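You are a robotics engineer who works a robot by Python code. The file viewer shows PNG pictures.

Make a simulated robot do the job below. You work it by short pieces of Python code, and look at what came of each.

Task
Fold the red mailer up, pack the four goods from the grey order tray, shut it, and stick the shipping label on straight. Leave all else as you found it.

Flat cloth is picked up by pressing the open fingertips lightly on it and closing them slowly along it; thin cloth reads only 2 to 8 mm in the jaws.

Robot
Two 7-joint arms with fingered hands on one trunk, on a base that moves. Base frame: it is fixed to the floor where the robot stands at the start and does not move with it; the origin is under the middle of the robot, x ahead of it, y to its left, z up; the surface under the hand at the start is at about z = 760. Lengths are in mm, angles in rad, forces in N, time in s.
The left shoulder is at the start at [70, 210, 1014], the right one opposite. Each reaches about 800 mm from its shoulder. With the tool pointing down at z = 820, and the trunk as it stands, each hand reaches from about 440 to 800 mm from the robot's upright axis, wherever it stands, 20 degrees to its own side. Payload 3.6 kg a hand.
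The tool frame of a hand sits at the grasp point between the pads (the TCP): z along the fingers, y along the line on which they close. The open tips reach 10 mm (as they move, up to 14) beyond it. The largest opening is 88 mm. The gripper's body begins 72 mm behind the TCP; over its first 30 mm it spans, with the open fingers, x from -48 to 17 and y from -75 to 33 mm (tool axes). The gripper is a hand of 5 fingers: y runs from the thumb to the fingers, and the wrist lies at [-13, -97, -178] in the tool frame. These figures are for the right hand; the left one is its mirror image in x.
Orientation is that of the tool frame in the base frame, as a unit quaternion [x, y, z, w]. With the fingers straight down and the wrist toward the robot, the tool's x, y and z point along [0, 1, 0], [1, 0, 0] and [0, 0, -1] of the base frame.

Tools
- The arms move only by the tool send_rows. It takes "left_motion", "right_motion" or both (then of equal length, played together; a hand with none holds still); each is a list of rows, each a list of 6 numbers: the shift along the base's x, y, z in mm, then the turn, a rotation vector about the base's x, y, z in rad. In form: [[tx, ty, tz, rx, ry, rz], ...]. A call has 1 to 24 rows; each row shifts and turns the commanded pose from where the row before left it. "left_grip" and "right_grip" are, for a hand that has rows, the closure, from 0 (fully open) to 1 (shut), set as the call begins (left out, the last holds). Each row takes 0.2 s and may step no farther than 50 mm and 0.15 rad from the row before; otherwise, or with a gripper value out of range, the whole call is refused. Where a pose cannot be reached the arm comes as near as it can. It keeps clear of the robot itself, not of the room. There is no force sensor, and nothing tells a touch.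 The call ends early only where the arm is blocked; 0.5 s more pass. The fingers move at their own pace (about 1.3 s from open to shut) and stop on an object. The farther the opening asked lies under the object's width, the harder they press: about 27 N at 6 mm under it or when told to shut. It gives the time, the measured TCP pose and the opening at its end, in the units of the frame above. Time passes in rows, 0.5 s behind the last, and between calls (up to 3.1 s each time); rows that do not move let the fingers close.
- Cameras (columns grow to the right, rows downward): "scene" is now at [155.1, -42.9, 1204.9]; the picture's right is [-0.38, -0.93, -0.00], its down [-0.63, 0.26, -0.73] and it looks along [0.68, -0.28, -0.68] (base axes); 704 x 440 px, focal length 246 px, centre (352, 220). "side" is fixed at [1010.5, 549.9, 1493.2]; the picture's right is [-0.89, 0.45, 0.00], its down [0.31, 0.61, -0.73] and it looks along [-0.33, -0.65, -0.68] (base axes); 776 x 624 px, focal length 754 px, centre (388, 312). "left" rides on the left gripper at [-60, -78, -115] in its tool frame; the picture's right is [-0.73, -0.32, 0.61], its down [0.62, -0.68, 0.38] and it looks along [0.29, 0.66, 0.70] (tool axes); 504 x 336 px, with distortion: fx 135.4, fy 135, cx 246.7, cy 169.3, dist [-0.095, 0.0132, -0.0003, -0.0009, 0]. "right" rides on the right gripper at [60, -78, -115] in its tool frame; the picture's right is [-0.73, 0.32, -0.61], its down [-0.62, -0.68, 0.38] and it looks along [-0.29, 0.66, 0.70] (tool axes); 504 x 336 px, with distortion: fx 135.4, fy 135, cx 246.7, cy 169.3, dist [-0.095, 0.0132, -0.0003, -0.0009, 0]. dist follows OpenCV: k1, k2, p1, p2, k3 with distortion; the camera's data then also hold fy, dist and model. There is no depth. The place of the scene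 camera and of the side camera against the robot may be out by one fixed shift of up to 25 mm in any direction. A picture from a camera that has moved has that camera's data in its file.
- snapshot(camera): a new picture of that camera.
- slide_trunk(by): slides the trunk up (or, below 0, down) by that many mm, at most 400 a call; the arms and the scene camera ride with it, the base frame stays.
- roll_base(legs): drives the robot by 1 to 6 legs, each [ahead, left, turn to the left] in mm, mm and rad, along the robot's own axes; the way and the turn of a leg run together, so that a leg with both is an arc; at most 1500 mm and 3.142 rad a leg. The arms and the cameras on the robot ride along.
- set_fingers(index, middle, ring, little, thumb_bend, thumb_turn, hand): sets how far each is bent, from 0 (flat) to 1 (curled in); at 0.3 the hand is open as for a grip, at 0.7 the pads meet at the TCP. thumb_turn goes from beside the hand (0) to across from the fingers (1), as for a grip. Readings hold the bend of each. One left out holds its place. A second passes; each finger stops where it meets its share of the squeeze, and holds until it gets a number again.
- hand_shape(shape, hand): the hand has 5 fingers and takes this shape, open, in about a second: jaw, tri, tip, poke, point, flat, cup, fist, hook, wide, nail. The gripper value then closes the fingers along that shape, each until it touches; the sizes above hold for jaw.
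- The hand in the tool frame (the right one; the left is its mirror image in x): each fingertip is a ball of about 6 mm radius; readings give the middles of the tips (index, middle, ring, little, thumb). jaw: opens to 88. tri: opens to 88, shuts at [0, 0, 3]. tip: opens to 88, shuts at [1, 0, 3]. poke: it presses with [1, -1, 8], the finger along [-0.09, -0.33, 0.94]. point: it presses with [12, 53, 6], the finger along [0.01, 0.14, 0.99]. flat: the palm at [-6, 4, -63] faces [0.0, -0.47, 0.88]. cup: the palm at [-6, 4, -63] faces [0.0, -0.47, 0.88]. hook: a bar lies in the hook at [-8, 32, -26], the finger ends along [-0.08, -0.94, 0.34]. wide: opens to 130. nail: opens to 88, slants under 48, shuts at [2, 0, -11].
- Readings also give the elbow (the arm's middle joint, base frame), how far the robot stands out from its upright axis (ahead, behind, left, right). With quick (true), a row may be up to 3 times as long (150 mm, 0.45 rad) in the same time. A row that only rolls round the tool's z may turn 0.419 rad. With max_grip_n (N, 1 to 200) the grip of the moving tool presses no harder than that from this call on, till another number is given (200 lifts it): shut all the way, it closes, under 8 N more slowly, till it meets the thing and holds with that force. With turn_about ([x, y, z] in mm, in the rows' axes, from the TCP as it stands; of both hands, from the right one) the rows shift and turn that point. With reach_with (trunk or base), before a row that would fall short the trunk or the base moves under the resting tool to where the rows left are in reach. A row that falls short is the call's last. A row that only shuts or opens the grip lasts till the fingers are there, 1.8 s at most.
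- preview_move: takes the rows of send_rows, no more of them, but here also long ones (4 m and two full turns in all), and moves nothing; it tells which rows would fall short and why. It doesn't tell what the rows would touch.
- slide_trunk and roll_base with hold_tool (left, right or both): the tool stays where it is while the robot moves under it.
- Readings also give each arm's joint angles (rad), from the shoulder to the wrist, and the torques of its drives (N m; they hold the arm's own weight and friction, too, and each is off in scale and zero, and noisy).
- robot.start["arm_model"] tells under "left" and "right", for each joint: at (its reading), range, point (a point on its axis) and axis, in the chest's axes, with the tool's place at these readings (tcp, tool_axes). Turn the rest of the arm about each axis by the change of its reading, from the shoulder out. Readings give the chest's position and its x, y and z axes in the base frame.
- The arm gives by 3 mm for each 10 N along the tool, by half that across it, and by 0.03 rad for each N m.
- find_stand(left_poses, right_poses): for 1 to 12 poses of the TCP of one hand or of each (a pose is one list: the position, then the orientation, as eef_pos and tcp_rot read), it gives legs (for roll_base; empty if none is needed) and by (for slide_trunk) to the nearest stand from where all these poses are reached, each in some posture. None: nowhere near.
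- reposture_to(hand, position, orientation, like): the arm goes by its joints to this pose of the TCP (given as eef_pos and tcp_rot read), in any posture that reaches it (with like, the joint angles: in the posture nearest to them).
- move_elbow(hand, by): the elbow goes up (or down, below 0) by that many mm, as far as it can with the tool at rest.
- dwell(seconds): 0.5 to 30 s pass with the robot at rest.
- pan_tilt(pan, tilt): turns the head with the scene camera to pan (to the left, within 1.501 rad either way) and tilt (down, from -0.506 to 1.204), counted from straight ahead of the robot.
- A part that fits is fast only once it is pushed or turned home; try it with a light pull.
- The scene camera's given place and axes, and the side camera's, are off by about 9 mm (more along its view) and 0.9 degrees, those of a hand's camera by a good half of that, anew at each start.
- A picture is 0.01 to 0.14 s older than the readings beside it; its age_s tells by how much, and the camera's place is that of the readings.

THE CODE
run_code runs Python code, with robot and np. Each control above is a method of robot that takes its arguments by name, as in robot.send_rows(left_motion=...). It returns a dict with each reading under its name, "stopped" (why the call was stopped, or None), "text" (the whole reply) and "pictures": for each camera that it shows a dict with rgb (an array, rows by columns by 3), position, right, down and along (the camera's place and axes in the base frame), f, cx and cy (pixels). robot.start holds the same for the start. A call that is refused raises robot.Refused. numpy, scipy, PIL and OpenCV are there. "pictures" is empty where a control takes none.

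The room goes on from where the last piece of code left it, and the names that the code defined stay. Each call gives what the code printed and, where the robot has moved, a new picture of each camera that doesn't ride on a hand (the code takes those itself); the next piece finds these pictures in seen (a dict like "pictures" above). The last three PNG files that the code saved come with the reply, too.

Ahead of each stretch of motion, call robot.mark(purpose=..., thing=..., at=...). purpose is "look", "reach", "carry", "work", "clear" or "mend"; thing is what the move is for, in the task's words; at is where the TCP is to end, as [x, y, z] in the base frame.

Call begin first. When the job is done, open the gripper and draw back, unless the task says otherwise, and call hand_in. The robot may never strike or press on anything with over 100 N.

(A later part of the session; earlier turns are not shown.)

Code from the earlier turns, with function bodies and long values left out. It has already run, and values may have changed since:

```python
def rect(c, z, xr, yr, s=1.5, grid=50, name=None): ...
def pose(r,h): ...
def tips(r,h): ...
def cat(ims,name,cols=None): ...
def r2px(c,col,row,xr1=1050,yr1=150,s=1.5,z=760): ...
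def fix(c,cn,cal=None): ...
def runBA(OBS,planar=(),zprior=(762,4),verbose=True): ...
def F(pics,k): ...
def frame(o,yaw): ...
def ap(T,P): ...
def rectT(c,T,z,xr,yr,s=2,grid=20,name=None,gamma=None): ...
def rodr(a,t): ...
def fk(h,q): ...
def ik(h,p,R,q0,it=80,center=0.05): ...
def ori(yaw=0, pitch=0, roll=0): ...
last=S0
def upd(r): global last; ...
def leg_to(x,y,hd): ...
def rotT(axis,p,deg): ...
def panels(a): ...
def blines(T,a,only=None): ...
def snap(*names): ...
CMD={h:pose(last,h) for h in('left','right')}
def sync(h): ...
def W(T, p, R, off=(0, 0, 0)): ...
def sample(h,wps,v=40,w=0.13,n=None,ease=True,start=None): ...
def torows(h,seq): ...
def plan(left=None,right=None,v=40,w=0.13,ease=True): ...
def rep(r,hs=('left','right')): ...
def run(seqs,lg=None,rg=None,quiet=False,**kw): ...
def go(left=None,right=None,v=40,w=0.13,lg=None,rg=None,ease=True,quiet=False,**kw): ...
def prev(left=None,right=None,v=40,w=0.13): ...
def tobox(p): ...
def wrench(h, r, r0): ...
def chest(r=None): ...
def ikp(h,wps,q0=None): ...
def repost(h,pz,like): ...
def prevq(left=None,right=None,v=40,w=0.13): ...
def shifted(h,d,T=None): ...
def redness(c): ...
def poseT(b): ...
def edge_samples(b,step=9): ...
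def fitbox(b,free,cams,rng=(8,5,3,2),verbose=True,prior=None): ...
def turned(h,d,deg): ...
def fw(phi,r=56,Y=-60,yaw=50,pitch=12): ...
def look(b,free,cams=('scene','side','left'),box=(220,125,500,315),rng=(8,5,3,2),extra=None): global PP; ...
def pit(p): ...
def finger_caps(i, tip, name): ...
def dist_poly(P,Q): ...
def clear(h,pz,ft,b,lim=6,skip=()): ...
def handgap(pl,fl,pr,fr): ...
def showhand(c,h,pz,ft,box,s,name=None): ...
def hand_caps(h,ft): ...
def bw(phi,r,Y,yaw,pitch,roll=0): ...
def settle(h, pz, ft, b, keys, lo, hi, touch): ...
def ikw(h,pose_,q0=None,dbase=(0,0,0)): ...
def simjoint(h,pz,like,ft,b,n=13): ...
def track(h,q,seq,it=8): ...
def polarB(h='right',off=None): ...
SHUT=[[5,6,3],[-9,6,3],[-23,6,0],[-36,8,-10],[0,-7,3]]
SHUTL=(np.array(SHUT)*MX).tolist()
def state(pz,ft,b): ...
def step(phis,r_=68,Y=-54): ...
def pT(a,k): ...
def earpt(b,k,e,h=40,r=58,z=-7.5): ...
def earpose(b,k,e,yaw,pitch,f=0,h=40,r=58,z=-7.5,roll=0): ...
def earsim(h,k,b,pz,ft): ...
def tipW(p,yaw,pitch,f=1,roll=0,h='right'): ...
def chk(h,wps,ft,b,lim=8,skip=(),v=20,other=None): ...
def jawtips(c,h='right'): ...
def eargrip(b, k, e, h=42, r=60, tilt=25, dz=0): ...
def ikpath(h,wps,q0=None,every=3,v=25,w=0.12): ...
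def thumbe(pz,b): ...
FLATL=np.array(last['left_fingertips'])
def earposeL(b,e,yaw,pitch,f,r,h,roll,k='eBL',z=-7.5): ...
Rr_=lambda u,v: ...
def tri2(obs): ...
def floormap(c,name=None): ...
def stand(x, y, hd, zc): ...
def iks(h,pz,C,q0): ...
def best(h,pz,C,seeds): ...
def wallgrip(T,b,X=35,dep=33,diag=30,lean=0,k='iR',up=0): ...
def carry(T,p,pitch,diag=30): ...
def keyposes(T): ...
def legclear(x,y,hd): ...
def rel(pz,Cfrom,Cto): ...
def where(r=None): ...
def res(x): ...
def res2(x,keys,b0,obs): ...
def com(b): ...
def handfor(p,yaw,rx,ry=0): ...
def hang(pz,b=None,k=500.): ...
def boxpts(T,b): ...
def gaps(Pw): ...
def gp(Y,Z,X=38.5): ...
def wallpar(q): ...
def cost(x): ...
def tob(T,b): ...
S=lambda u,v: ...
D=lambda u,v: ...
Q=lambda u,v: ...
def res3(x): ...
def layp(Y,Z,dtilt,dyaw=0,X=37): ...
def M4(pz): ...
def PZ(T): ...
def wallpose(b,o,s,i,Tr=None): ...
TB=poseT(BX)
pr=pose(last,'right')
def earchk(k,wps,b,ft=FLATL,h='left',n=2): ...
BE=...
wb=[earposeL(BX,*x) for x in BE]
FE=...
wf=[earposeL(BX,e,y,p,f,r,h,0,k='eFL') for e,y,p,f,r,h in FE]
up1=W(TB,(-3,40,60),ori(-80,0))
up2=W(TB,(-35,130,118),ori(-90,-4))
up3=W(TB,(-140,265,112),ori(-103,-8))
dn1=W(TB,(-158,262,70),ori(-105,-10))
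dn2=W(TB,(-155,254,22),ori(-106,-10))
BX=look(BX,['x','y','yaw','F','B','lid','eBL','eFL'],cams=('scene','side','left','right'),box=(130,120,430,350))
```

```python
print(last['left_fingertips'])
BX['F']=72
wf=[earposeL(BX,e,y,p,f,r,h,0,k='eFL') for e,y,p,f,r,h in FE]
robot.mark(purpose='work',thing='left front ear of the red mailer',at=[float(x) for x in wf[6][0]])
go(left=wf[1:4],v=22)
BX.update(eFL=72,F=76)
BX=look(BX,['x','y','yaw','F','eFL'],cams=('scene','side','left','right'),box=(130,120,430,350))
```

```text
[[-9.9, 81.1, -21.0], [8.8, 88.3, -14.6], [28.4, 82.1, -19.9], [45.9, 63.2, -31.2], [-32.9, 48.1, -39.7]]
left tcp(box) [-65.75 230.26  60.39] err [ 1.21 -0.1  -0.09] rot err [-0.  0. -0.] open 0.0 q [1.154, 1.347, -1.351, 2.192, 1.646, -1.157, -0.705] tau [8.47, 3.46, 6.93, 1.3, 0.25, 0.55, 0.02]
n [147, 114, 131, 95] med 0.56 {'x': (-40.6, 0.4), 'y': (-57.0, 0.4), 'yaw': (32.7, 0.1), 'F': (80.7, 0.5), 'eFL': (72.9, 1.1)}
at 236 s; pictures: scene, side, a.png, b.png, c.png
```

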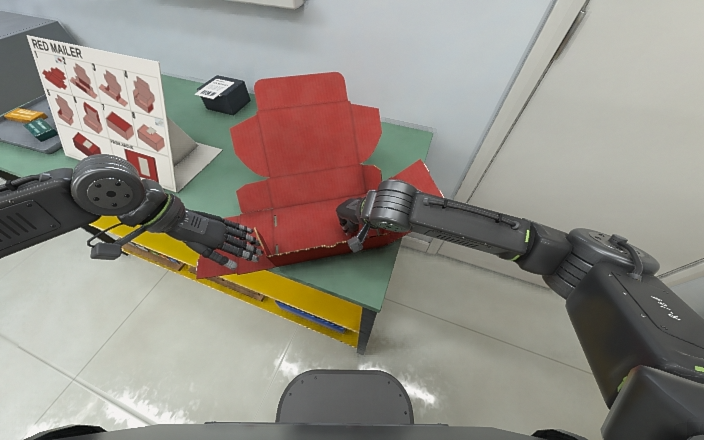

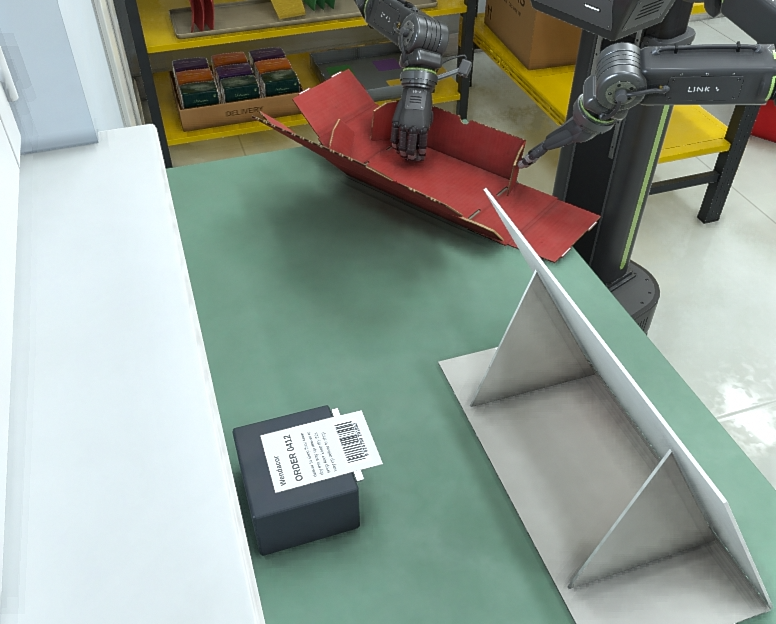

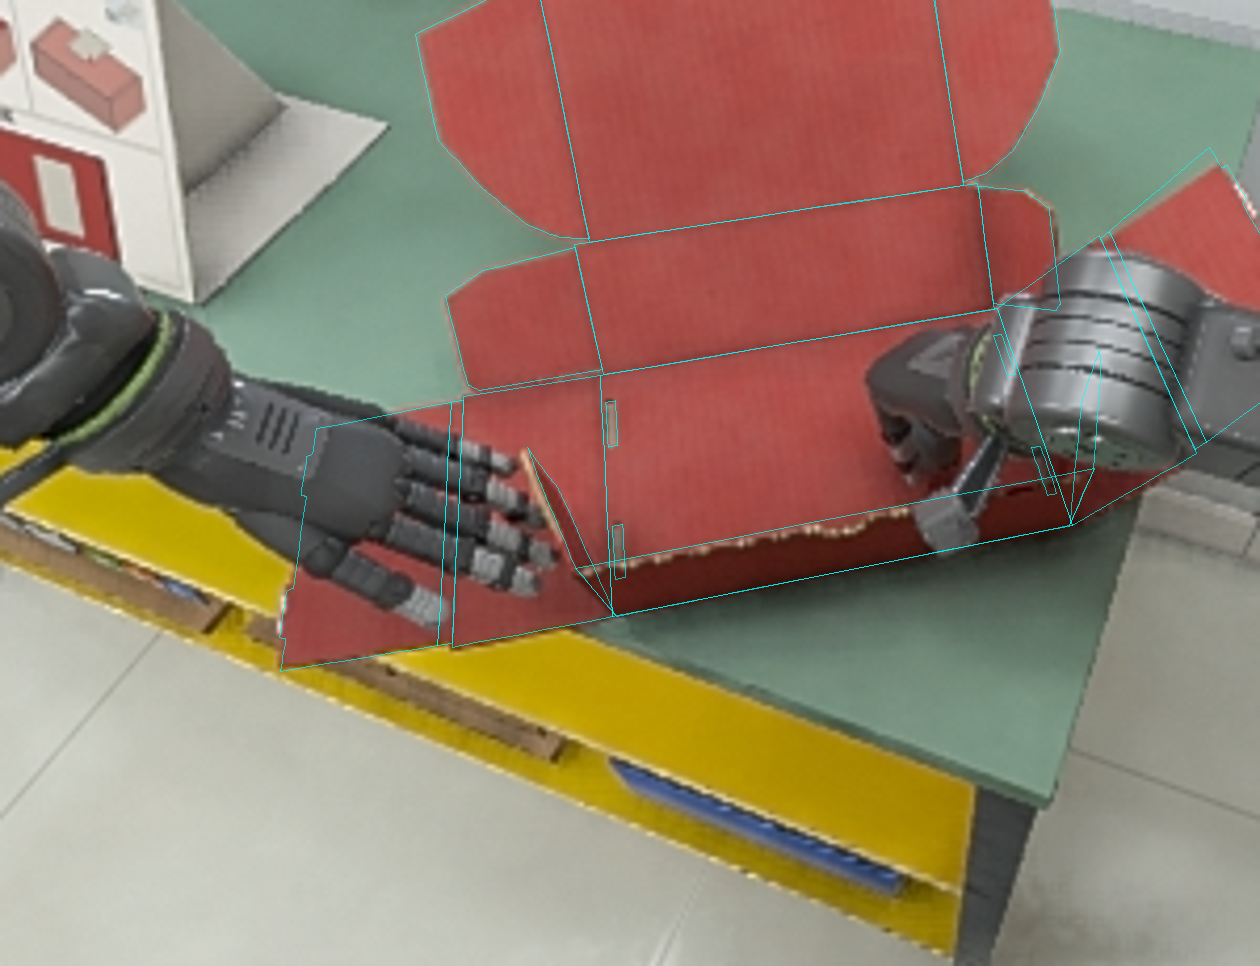

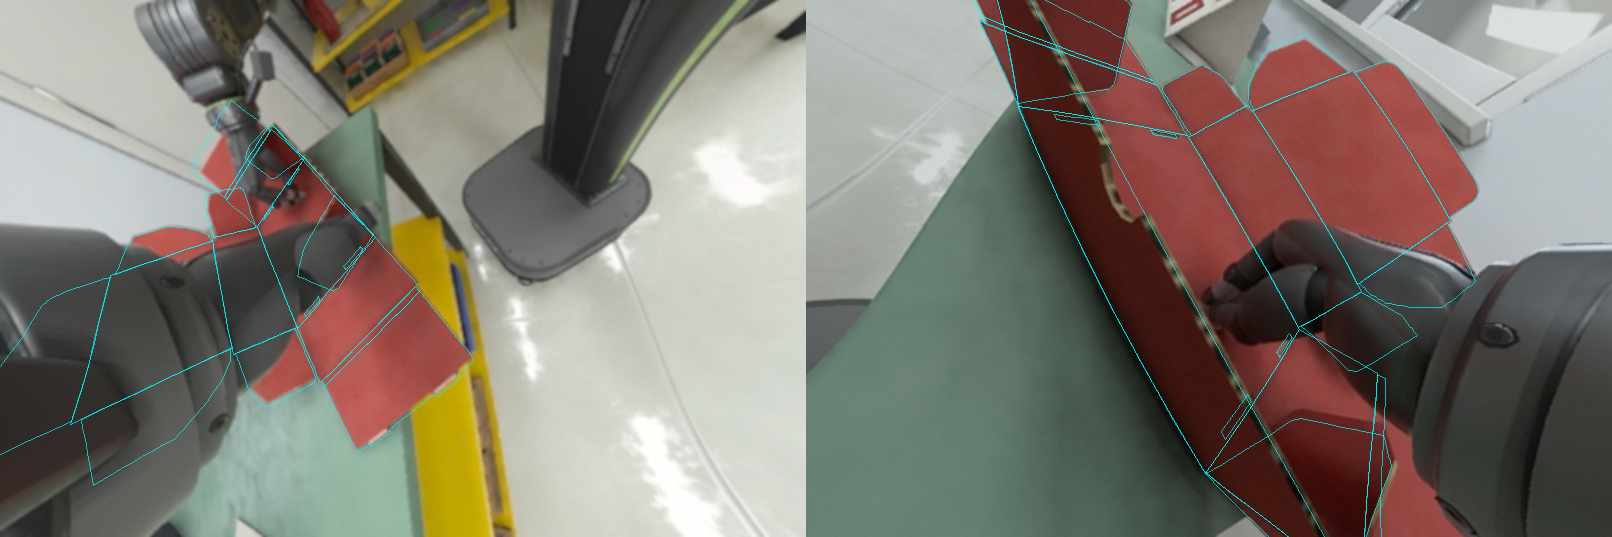

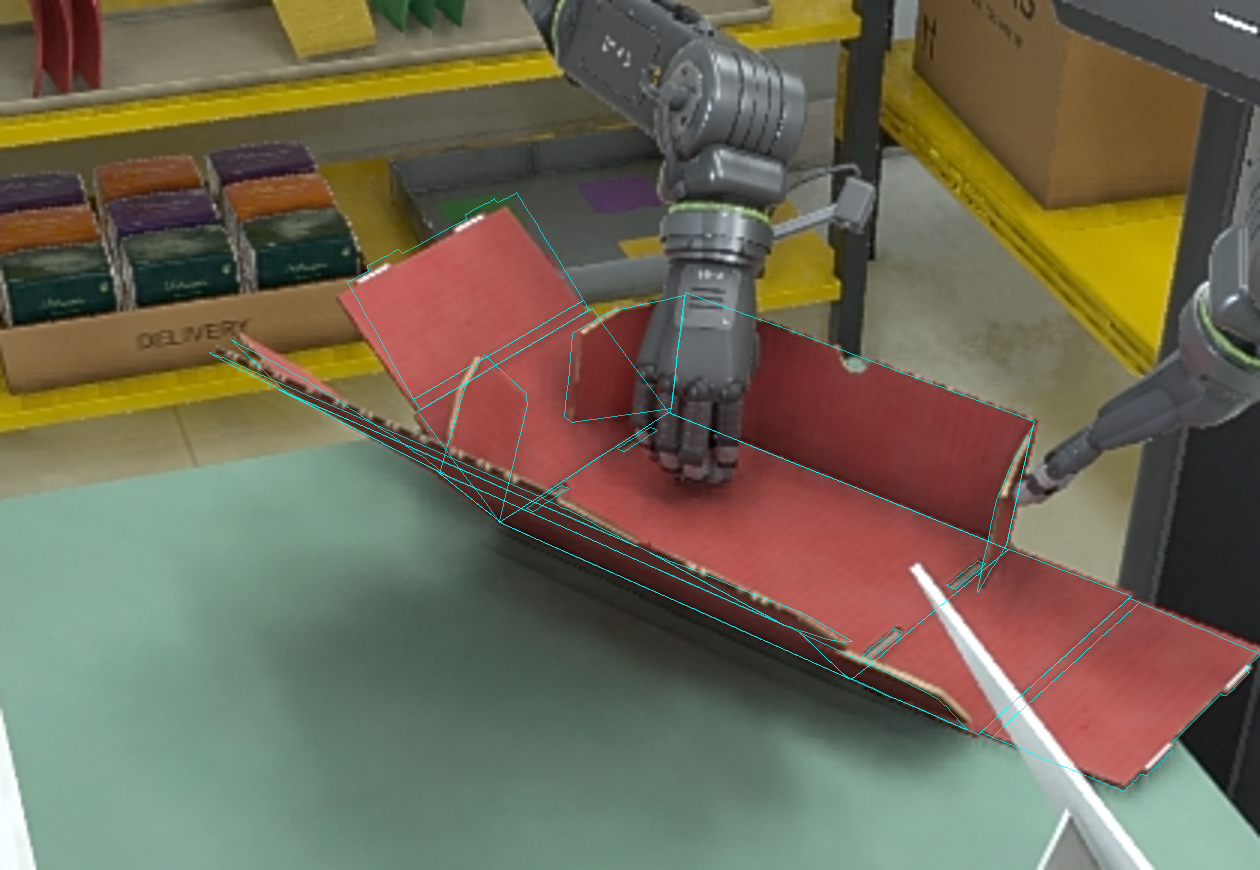

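```python
FLATL=np.array(last['left_fingertips']); TB=poseT(BX)
b=dict(BX,F=78)
wf=[earposeL(b,e,y,p,f,r,h,0,k='eFL') for e,y,p,f,r,h in FE]
BE=[(-13,-76,10,0,64,48,-3),(18,-84,10,0,64,46,-4),(50,-84,5,0,62,42,-2),(80,-78,0,0,64,38,0),(100,-72,-4,0,68,28,0),(120,-68,-6,0,68,18,0),(88,-72,-4,0,68,14,0),(60,-76,0,0,68,24,0)]
wb=[earposeL(BX,*x) for x in BE]
t1=W(TB,(30,215,40),ori(-86,2),FLATL[1]); t2=W(TB,(140,222,28),ori(-76,10,-3),FLATL[0])
b2=dict(BX,eFL=68,F=75)
for pz in sample('left',[t1,t2,wb[0]],15,ease=False,start=wf[-1]): print(np.round(tobox(pz[0])),np.round(tobox(pz[0]+pz[1]@FLATL[0])),clear('left',pz,FLATL,b2,lim=14))
earchk('eBL',wb,b2)
q=ikpath('left',wf[4:]+[t1,t2]+wb,every=3); print(prevq(left=wf[4:]+[t1,t2]+wb))
```

```text
[-23. 265.  38.] [-41. 183.  44.] 
[-13. 274.  34.] [-27. 192.  45.] 
[ -3. 283.  31.] [-14. 201.  46.] 
[  7. 293.  27.] [ -0. 211.  47.] 
[ 18. 300.  23.] [ 14. 219.  47.] 
[ 31. 300.  19.] [ 29. 219.  45.] 
[ 45. 300.  15.] [ 45. 220.  42.] 
[ 59. 299.  12.] [ 60. 220.  40.] 
[ 72. 299.   8.] [ 76. 220.  38.] eBL:middle 11
[ 86. 299.   4.] [ 91. 220.  35.] eBL:middle 10
[100. 298.   1.] [107. 221.  33.] eBL:index 13
[114. 298.  -3.] [122. 221.  31.] 
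[127. 298.  -7.] [138. 222.  28.] 
[126. 287.  -9.] [137. 211.  26.] bench:middle 13
[123. 273. -11.] [133. 197.  24.] eBL:index 11 | bench:middle 10
[119. 260. -14.] [129. 184.  22.] eBL:index 2 | bench:middle 8
[119. 260. -14.] (np.float64(-2.0), np.str_('index'), 53, 83, -7)  | R: index-index 244
[110. 261.  -3.] (np.float64(8.0), np.str_('index'), 51, 79, -7)  | R: index-index 237
[102. 263.   8.] (np.float64(18.0), np.str_('index'), 48, 77, -7)  | R: index-index 232
[ 90. 255.  19.] (np.float64(32.0), np.str_('index'), 49, 79, -8)  | R: index-index 219
[ 78. 248.  31.] (np.float64(48.0), np.str_('index'), 40, 63, -7)  | R: index-index 207
[ 65. 235.  40.] (np.float64(63.0), np.str_('index'), 38, 61, -7)  | R: index-index 192
[ 53. 223.  48.] (np.float64(81.0), np.str_('middle'), 47, 45, -7)  | R: index-index 177
[ 43. 211.  50.] (np.float64(94.0), np.str_('middle'), 42, 46, -7)  | R: index-index 164
[ 33. 200.  51.] (np.float64(106.0), np.str_('middle'), 37, 49, -7)  | R: index-index 152
[ 29. 188.  47.] (np.float64(119.0), np.str_('middle'), 32, 49, -7)  | R: index-index 140
[ 24. 176.  42.] (np.float64(131.0), np.str_('middle'), 27, 51, -7)  | R: index-index 128
[ 24. 195.  41.] (np.float64(111.0), np.str_('middle'), 25, 47, -7)  | R: index-index 144
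[ 24. 214.  40.] (np.float64(89.0), np.str_('middle'), 23, 49, -7)  | R: index-index 161
[ 35. 229.  37.] (np.float64(72.0), np.str_('index'), 17, 66, -7)  | R: index-index 177
[ 46. 245.  33.] (np.float64(58.0), np.str_('index'), 22, 68, -7)  | R: index-index 194
0 [-46. 221.  61.] ep  0 mg 0.26 [ 1.36  1.26 -1.56  2.1   1.69 -1.15 -0.77] elb [-185.  506.  299.]
3 [ -5. 175.  49.] ep  0 mg 0.24 [ 1.51  0.99 -1.74  1.88  1.76 -1.17 -1.01] elb [-125.  449.  308.]
6 [-14. 219.  36.] ep  0 mg 0.27 [ 1.36  1.17 -1.62  1.94  1.69 -1.14 -0.89] elb [-163.  487.  292.]
9 [-12. 275.  34.] ep  0 mg 0.37 [ 1.03  1.37 -1.29  1.91  1.83 -1.05 -1.01] elb [-221.  526.  286.]
12 [ 46. 300.  15.] ep  0 mg 0.36 [ 0.66  1.27 -0.87  1.58  2.01 -1.05 -1.22] elb [-218.  516.  246.]
15 [117. 298.  -4.] ep  0 mg 0.27 [ 0.77  1.03 -0.87  1.18  2.02 -1.14 -1.31] elb [-175.  471.  211.]
18 [107. 262.   1.] ep  0 mg 0.27 [ 0.81  1.01 -0.93  1.23  2.03 -1.14 -1.28] elb [-167.  464.  211.]
21 [ 61. 231.  43.] ep  0 mg 0.42 [ 0.96  1.18 -1.12  1.68  1.85 -1.   -0.88] elb [-184.  496.  253.]
24 [ 24. 179.  42.] ep  0 mg 0.48 [ 1.12  1.15 -1.33  1.95  1.45 -0.94 -0.22] elb [-170.  487.  264.]
27 [ 46. 245.  33.] ep  0 mg 0.48 [ 0.89  1.25 -1.1   1.77  1.78 -0.93 -0.79] elb [-201.  509.  258.]
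21 rows: every row is in reach
at 236 s; pictures: scene, side
```

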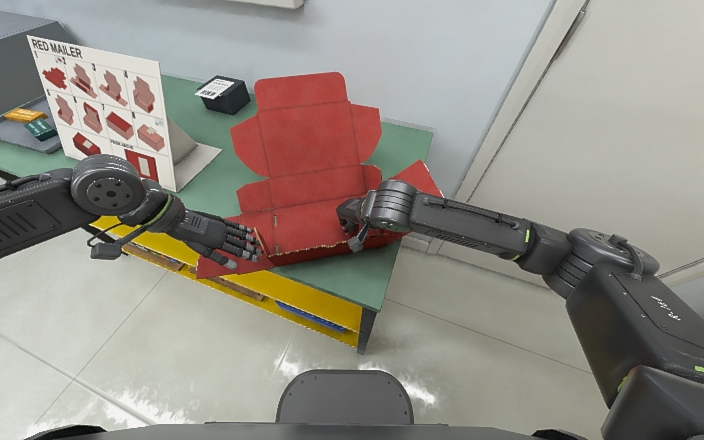

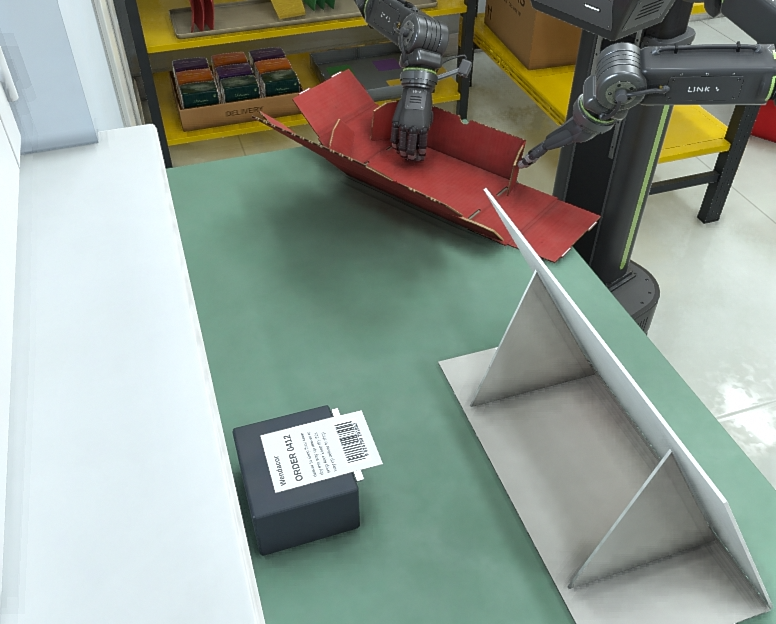

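```python
w0=(wb[0][0]+TB[:3,:3]@np.array([9,0,1.]),wb[0][1])
go(left=wf[4:7],v=22,quiet=True)
BX.update(eFL=135,F=74)
P1=snap('scene','side','right'); b=fitbox(BX,['F','eFL'],[F(P1,k) for k in P1],rng=(8,5,3,2))
robot.mark(purpose='reach',thing='left back ear of the red mailer',at=[float(x) for x in w0[0]])
go(left=wf[7:]+[t1,t2,w0],v=28)
BX.update(eFL=68,F=74)
BX=look(BX,['x','y','yaw','F','eFL','B','lid','eBL'],cams=('scene','side','left','right'),box=(130,100,430,330))
```

```text
n [154, 98, 91] med 0.53 {'F': (79.8, 0.4), 'eFL': (137.7, 1.1)}
left tcp(box) [128.68 259.2  -14.71] err [ 0.8  -0.38 -2.2 ] rot err [-0. -0.  0.] open 80.7 q [1.148, 1.035, -1.517, 1.173, 2.386, -0.904, -1.398] tau [11.81, 3.62, 6.59, 0.75, 0.55, 0.02, 0.01]
n [159, 97, 105, 90] med 0.57 {'x': (-41.8, 0.4), 'y': (-56.3, 0.4), 'yaw': (32.4, 0.1), 'F': (79.8, 0.8), 'eFL': (70.4, 1.1), 'B': (45.3, 0.5), 'lid': (-2.6, 0.7), 'eBL': (5.5, 0.5)}
at 241 s; pictures: scene, side, a.png, b.png, c.png
```

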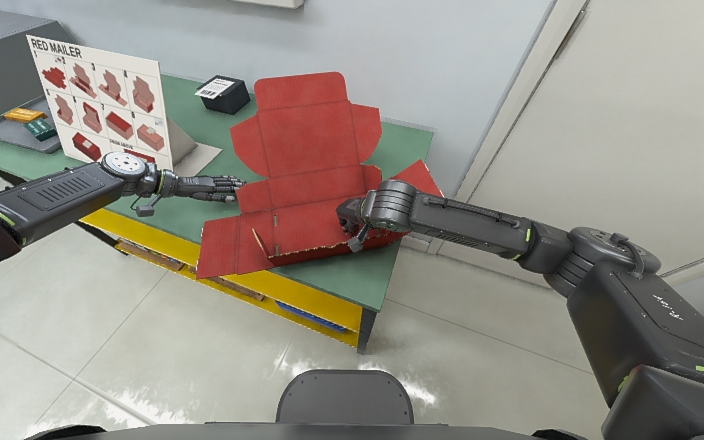

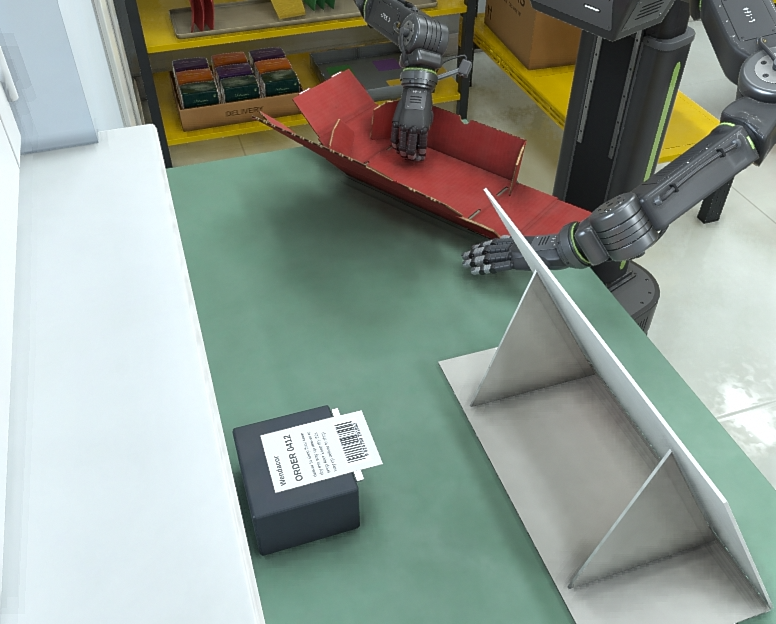

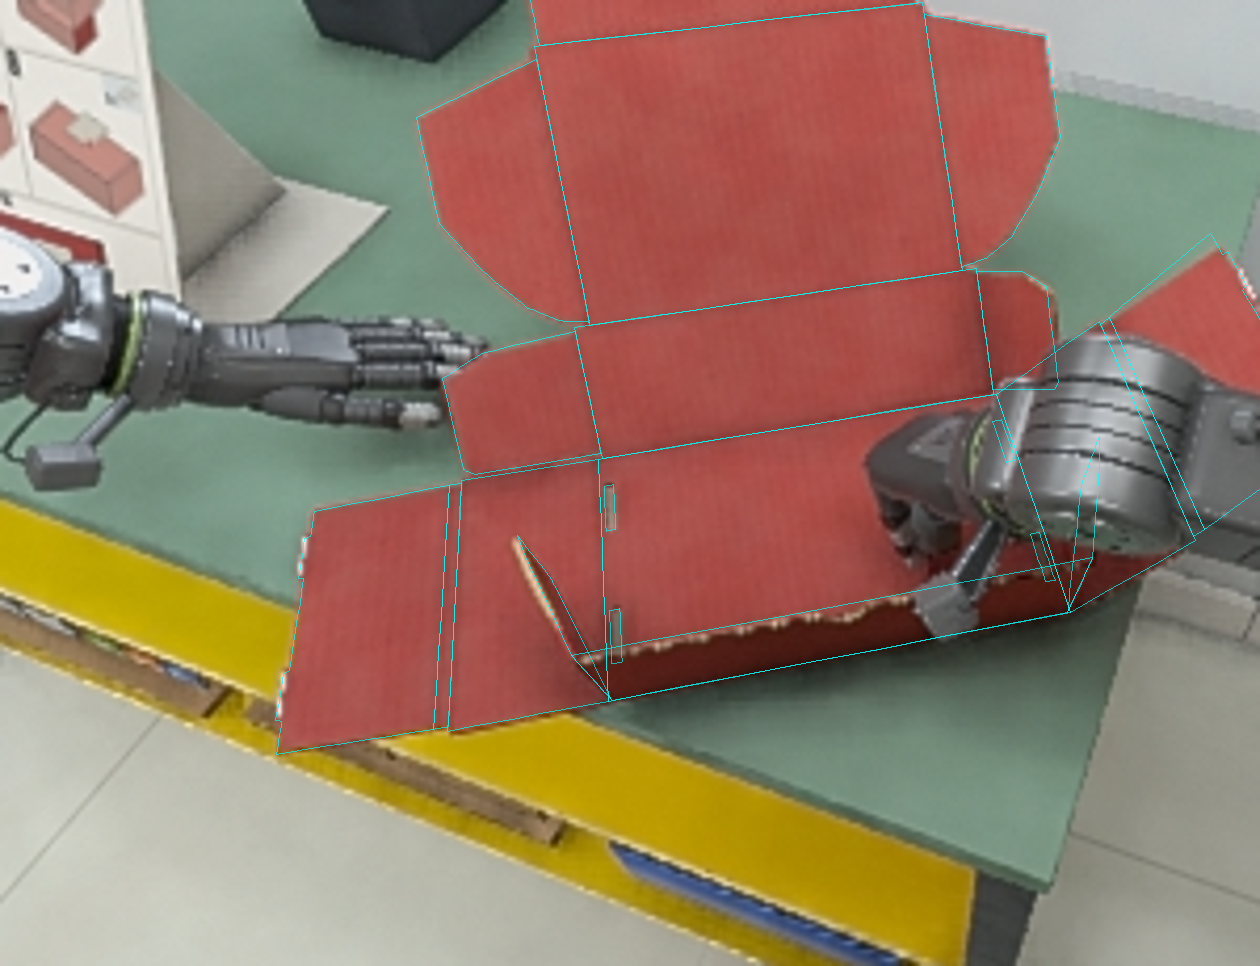

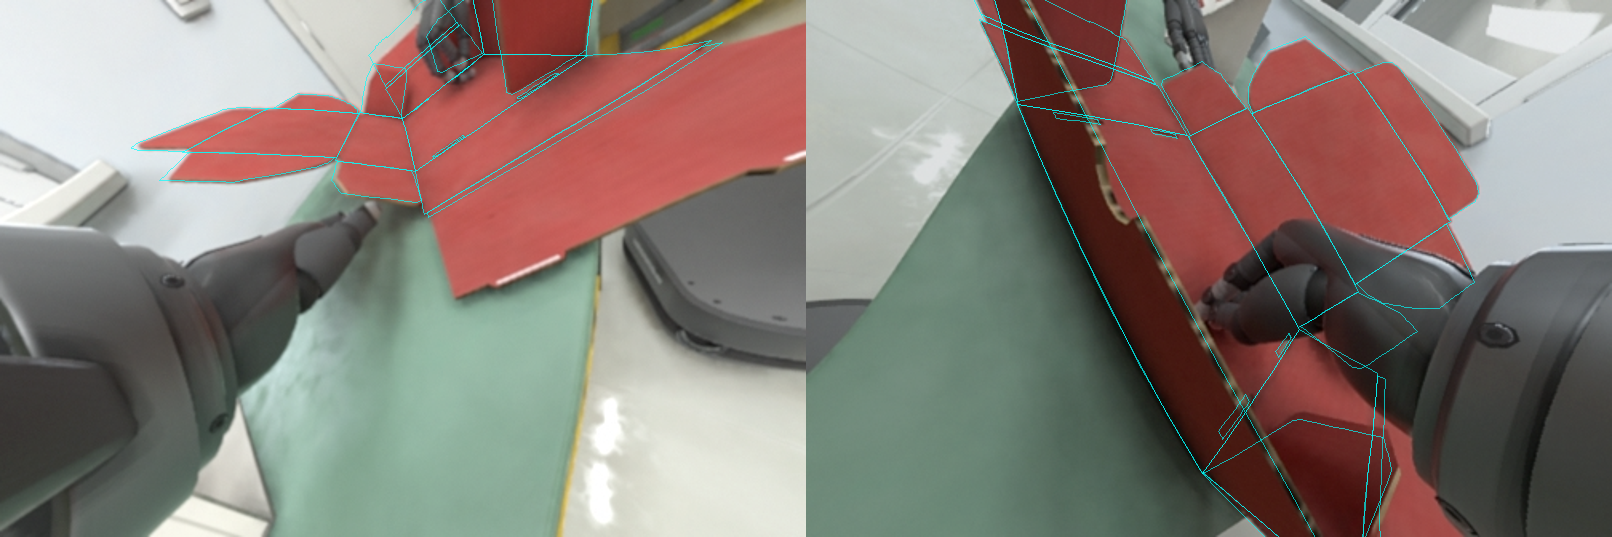

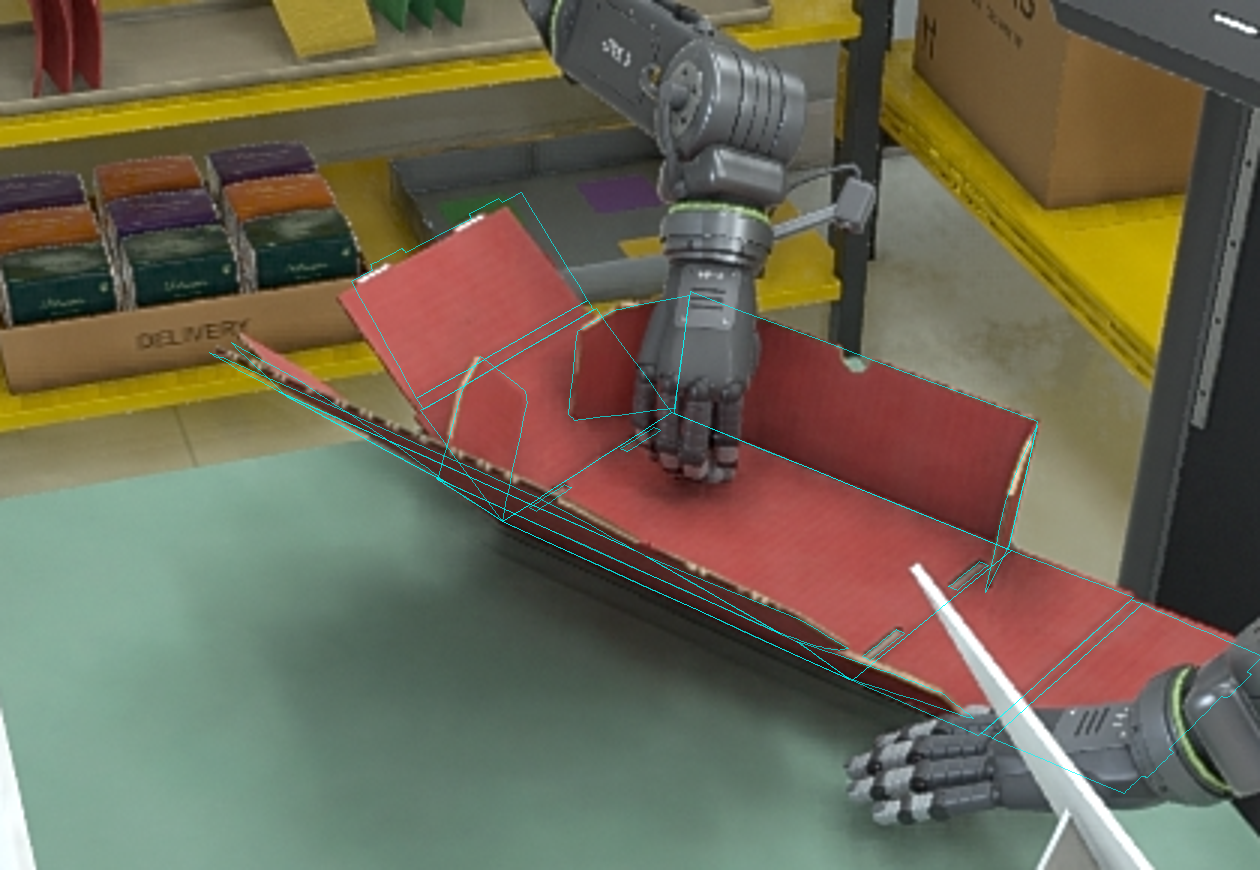

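```python
BX.update(B=47.5,lid=-5.5,eBL=0,oR=34); TB=poseT(BX)
b=dict(BX,B=50)
wb=[earposeL(b,*x) for x in BE]
robot.mark(purpose='work',thing='left back ear of the red mailer',at=[float(x) for x in wb[5][0]])
wa=earposeL(b,-3,-82,10,0,63,48,-4)
go(left=[wa]+wb[1:3],v=18)
BX.update(eBL=45,B=54)
BX=look(BX,['x','y','yaw','B','lid','eBL'],cams=('scene','side','left','right'),box=(130,70,430,300))
```

```text
left tcp(box) [ 78.48 247.4   29.69] err [ 2.06 -0.66 -1.6 ] rot err [0.   0.   0.01] open 80.7 q [1.258, 1.173, -1.545, 1.499, 2.189, -0.953, -1.213] tau [11.78, 2.82, 7.64, 1.21, 0.79, 0.1, -0.02]
n [159, 81, 130, 83] med 0.52 {'x': (-42.1, 0.4), 'y': (-56.9, 0.4), 'yaw': (32.4, 0.1), 'B': (57.0, 0.7), 'lid': (-5.3, 0.8), 'eBL': (43.3, 2.0)}
at 243 s; pictures: scene, side, a.png, b.png, c.png
```

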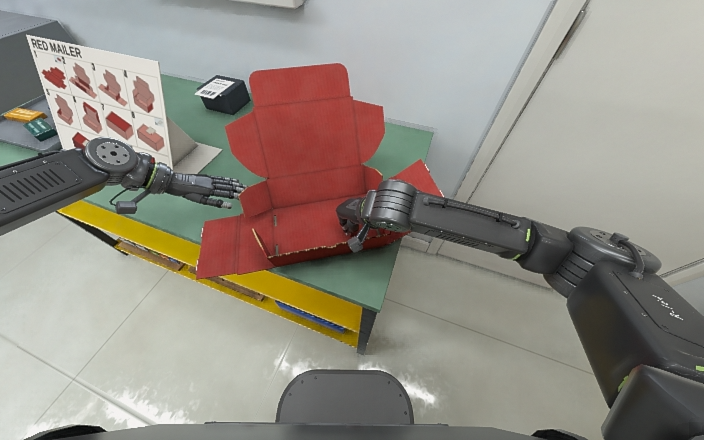

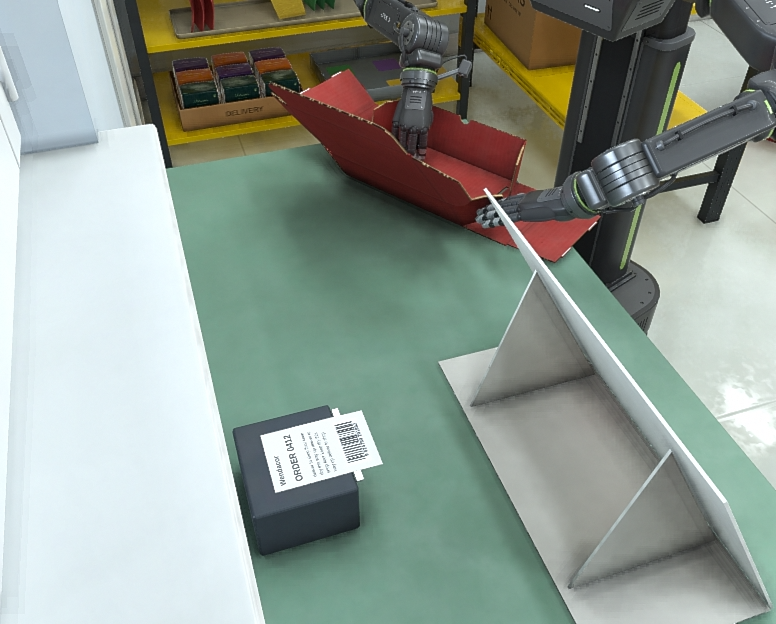

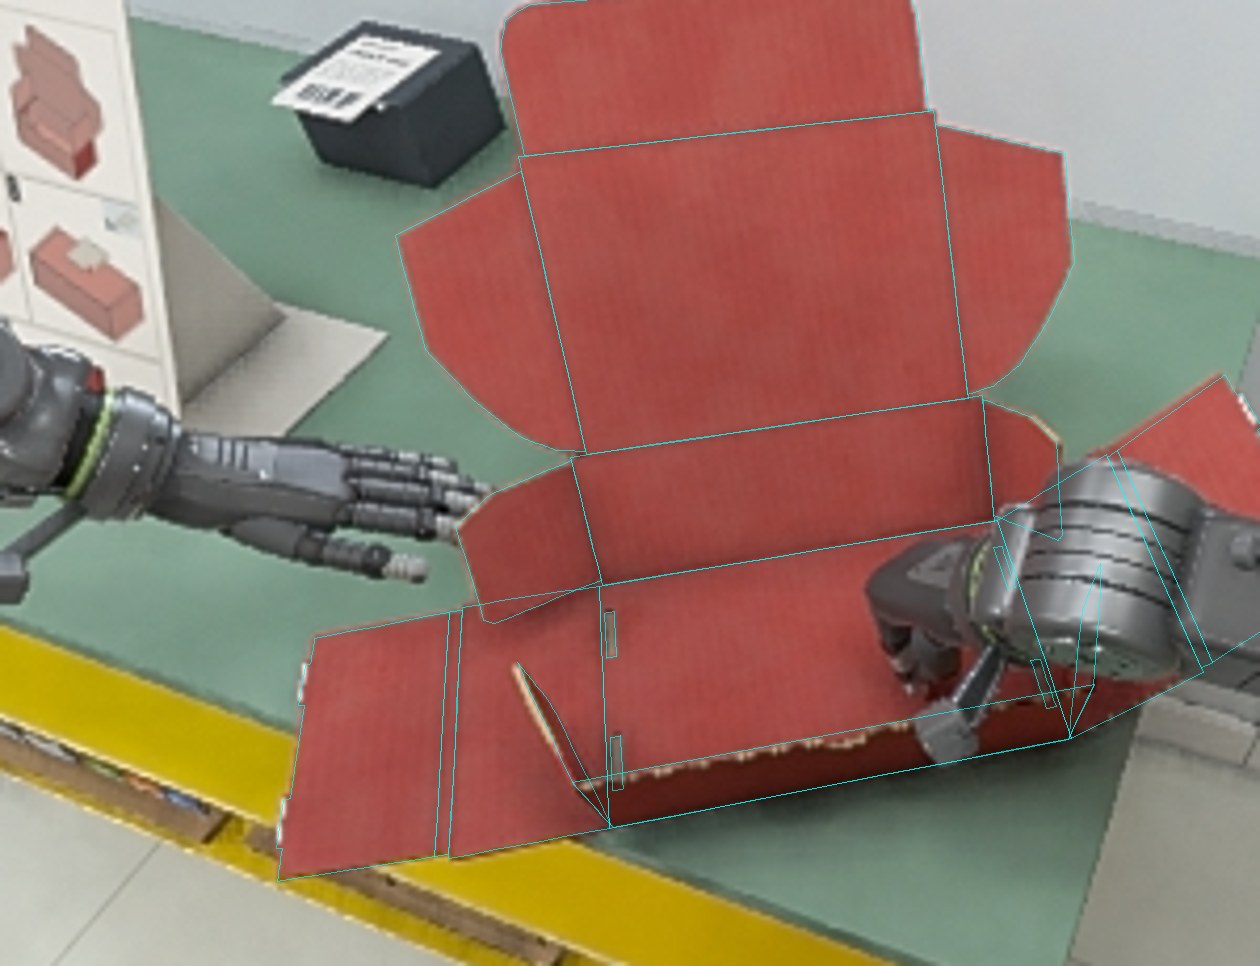

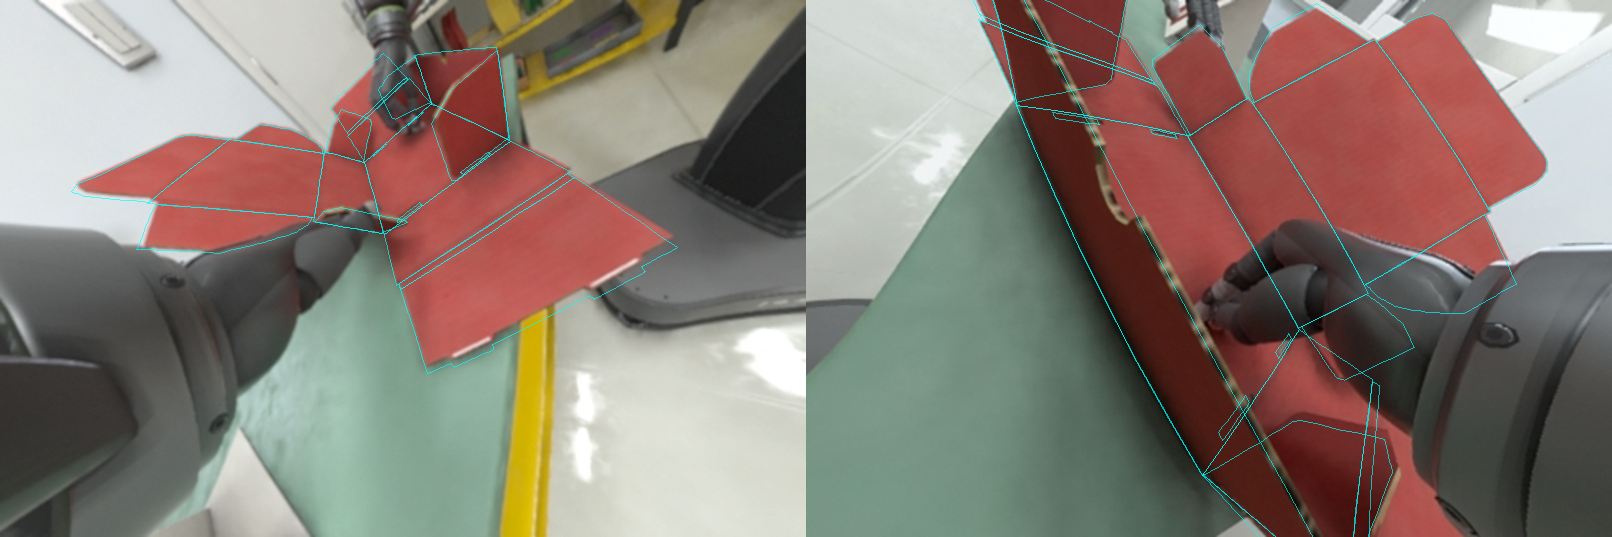

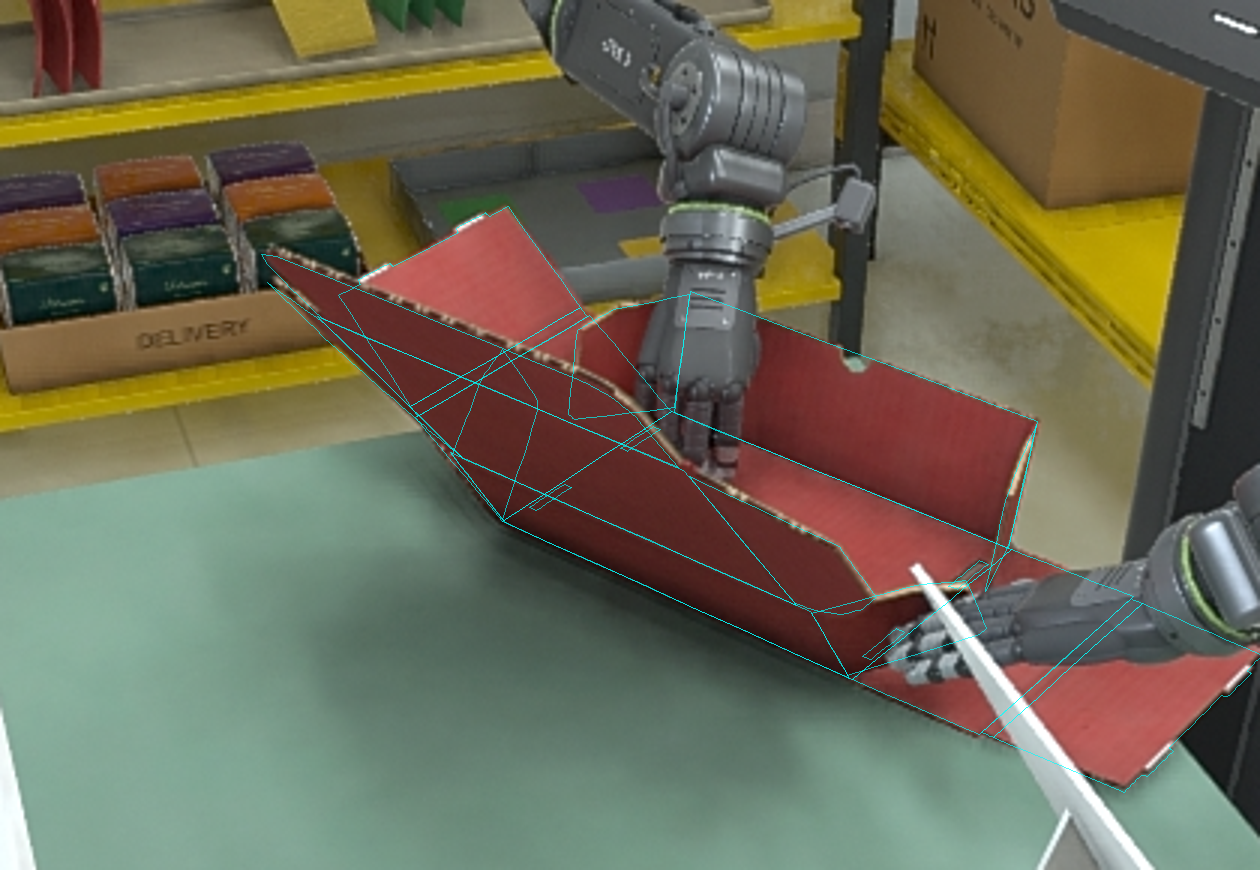

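```python
b=dict(BX,B=54,lid=-5,eFL=70,F=79)
wb=[earposeL(b,*x) for x in BE]
earchk('eBL',[CMD['left']]+wb[3:],b,n=1)
go(left=wb[3:6],v=20)
BX.update(eBL=128,B=52)
BX=look(BX,['B','lid','eBL'],cams=('scene','side','left','right'),box=(130,70,430,300))
```

```text
[ 76. 248.  31.] (np.float64(46.0), np.str_('index'), 42, 61, -7)  | R: index-index 207
[ 47. 223.  46.] (np.float64(81.0), np.str_('middle'), 45, 45, -7)  | R: index-index 176
[ 27. 200.  47.] (np.float64(106.0), np.str_('middle'), 35, 49, -7)  | R: index-index 150
[ 20. 176.  39.] (np.float64(131.0), np.str_('middle'), 25, 50, -7)  | R: index-index 126
[ 19. 214.  36.] (np.float64(89.0), np.str_('middle'), 21, 48, -7)  | R: index-index 160
[ 41. 245.  31.] (np.float64(58.0), np.str_('index'), 22, 69, -7)  | R: index-index 194
left tcp(box) [ 19.52 176.56  38.79] err [-0.03  0.54 -0.18] rot err [ 0.   -0.    0.01] open 80.7 q [1.429, 1.171, -1.719, 1.974, 1.497, -0.801, -0.178] tau [10.41, -0.25, 6.99, 1.2, 0.25, 0.5, -0.08]
n [159, 118, 134, 102] med 0.64 {'B': (52.5, 0.6), 'lid': (-5.4, 0.8), 'eBL': (128.0, 15.0)}
at 245 s; pictures: scene, side, a.png, b.png, c.png
```

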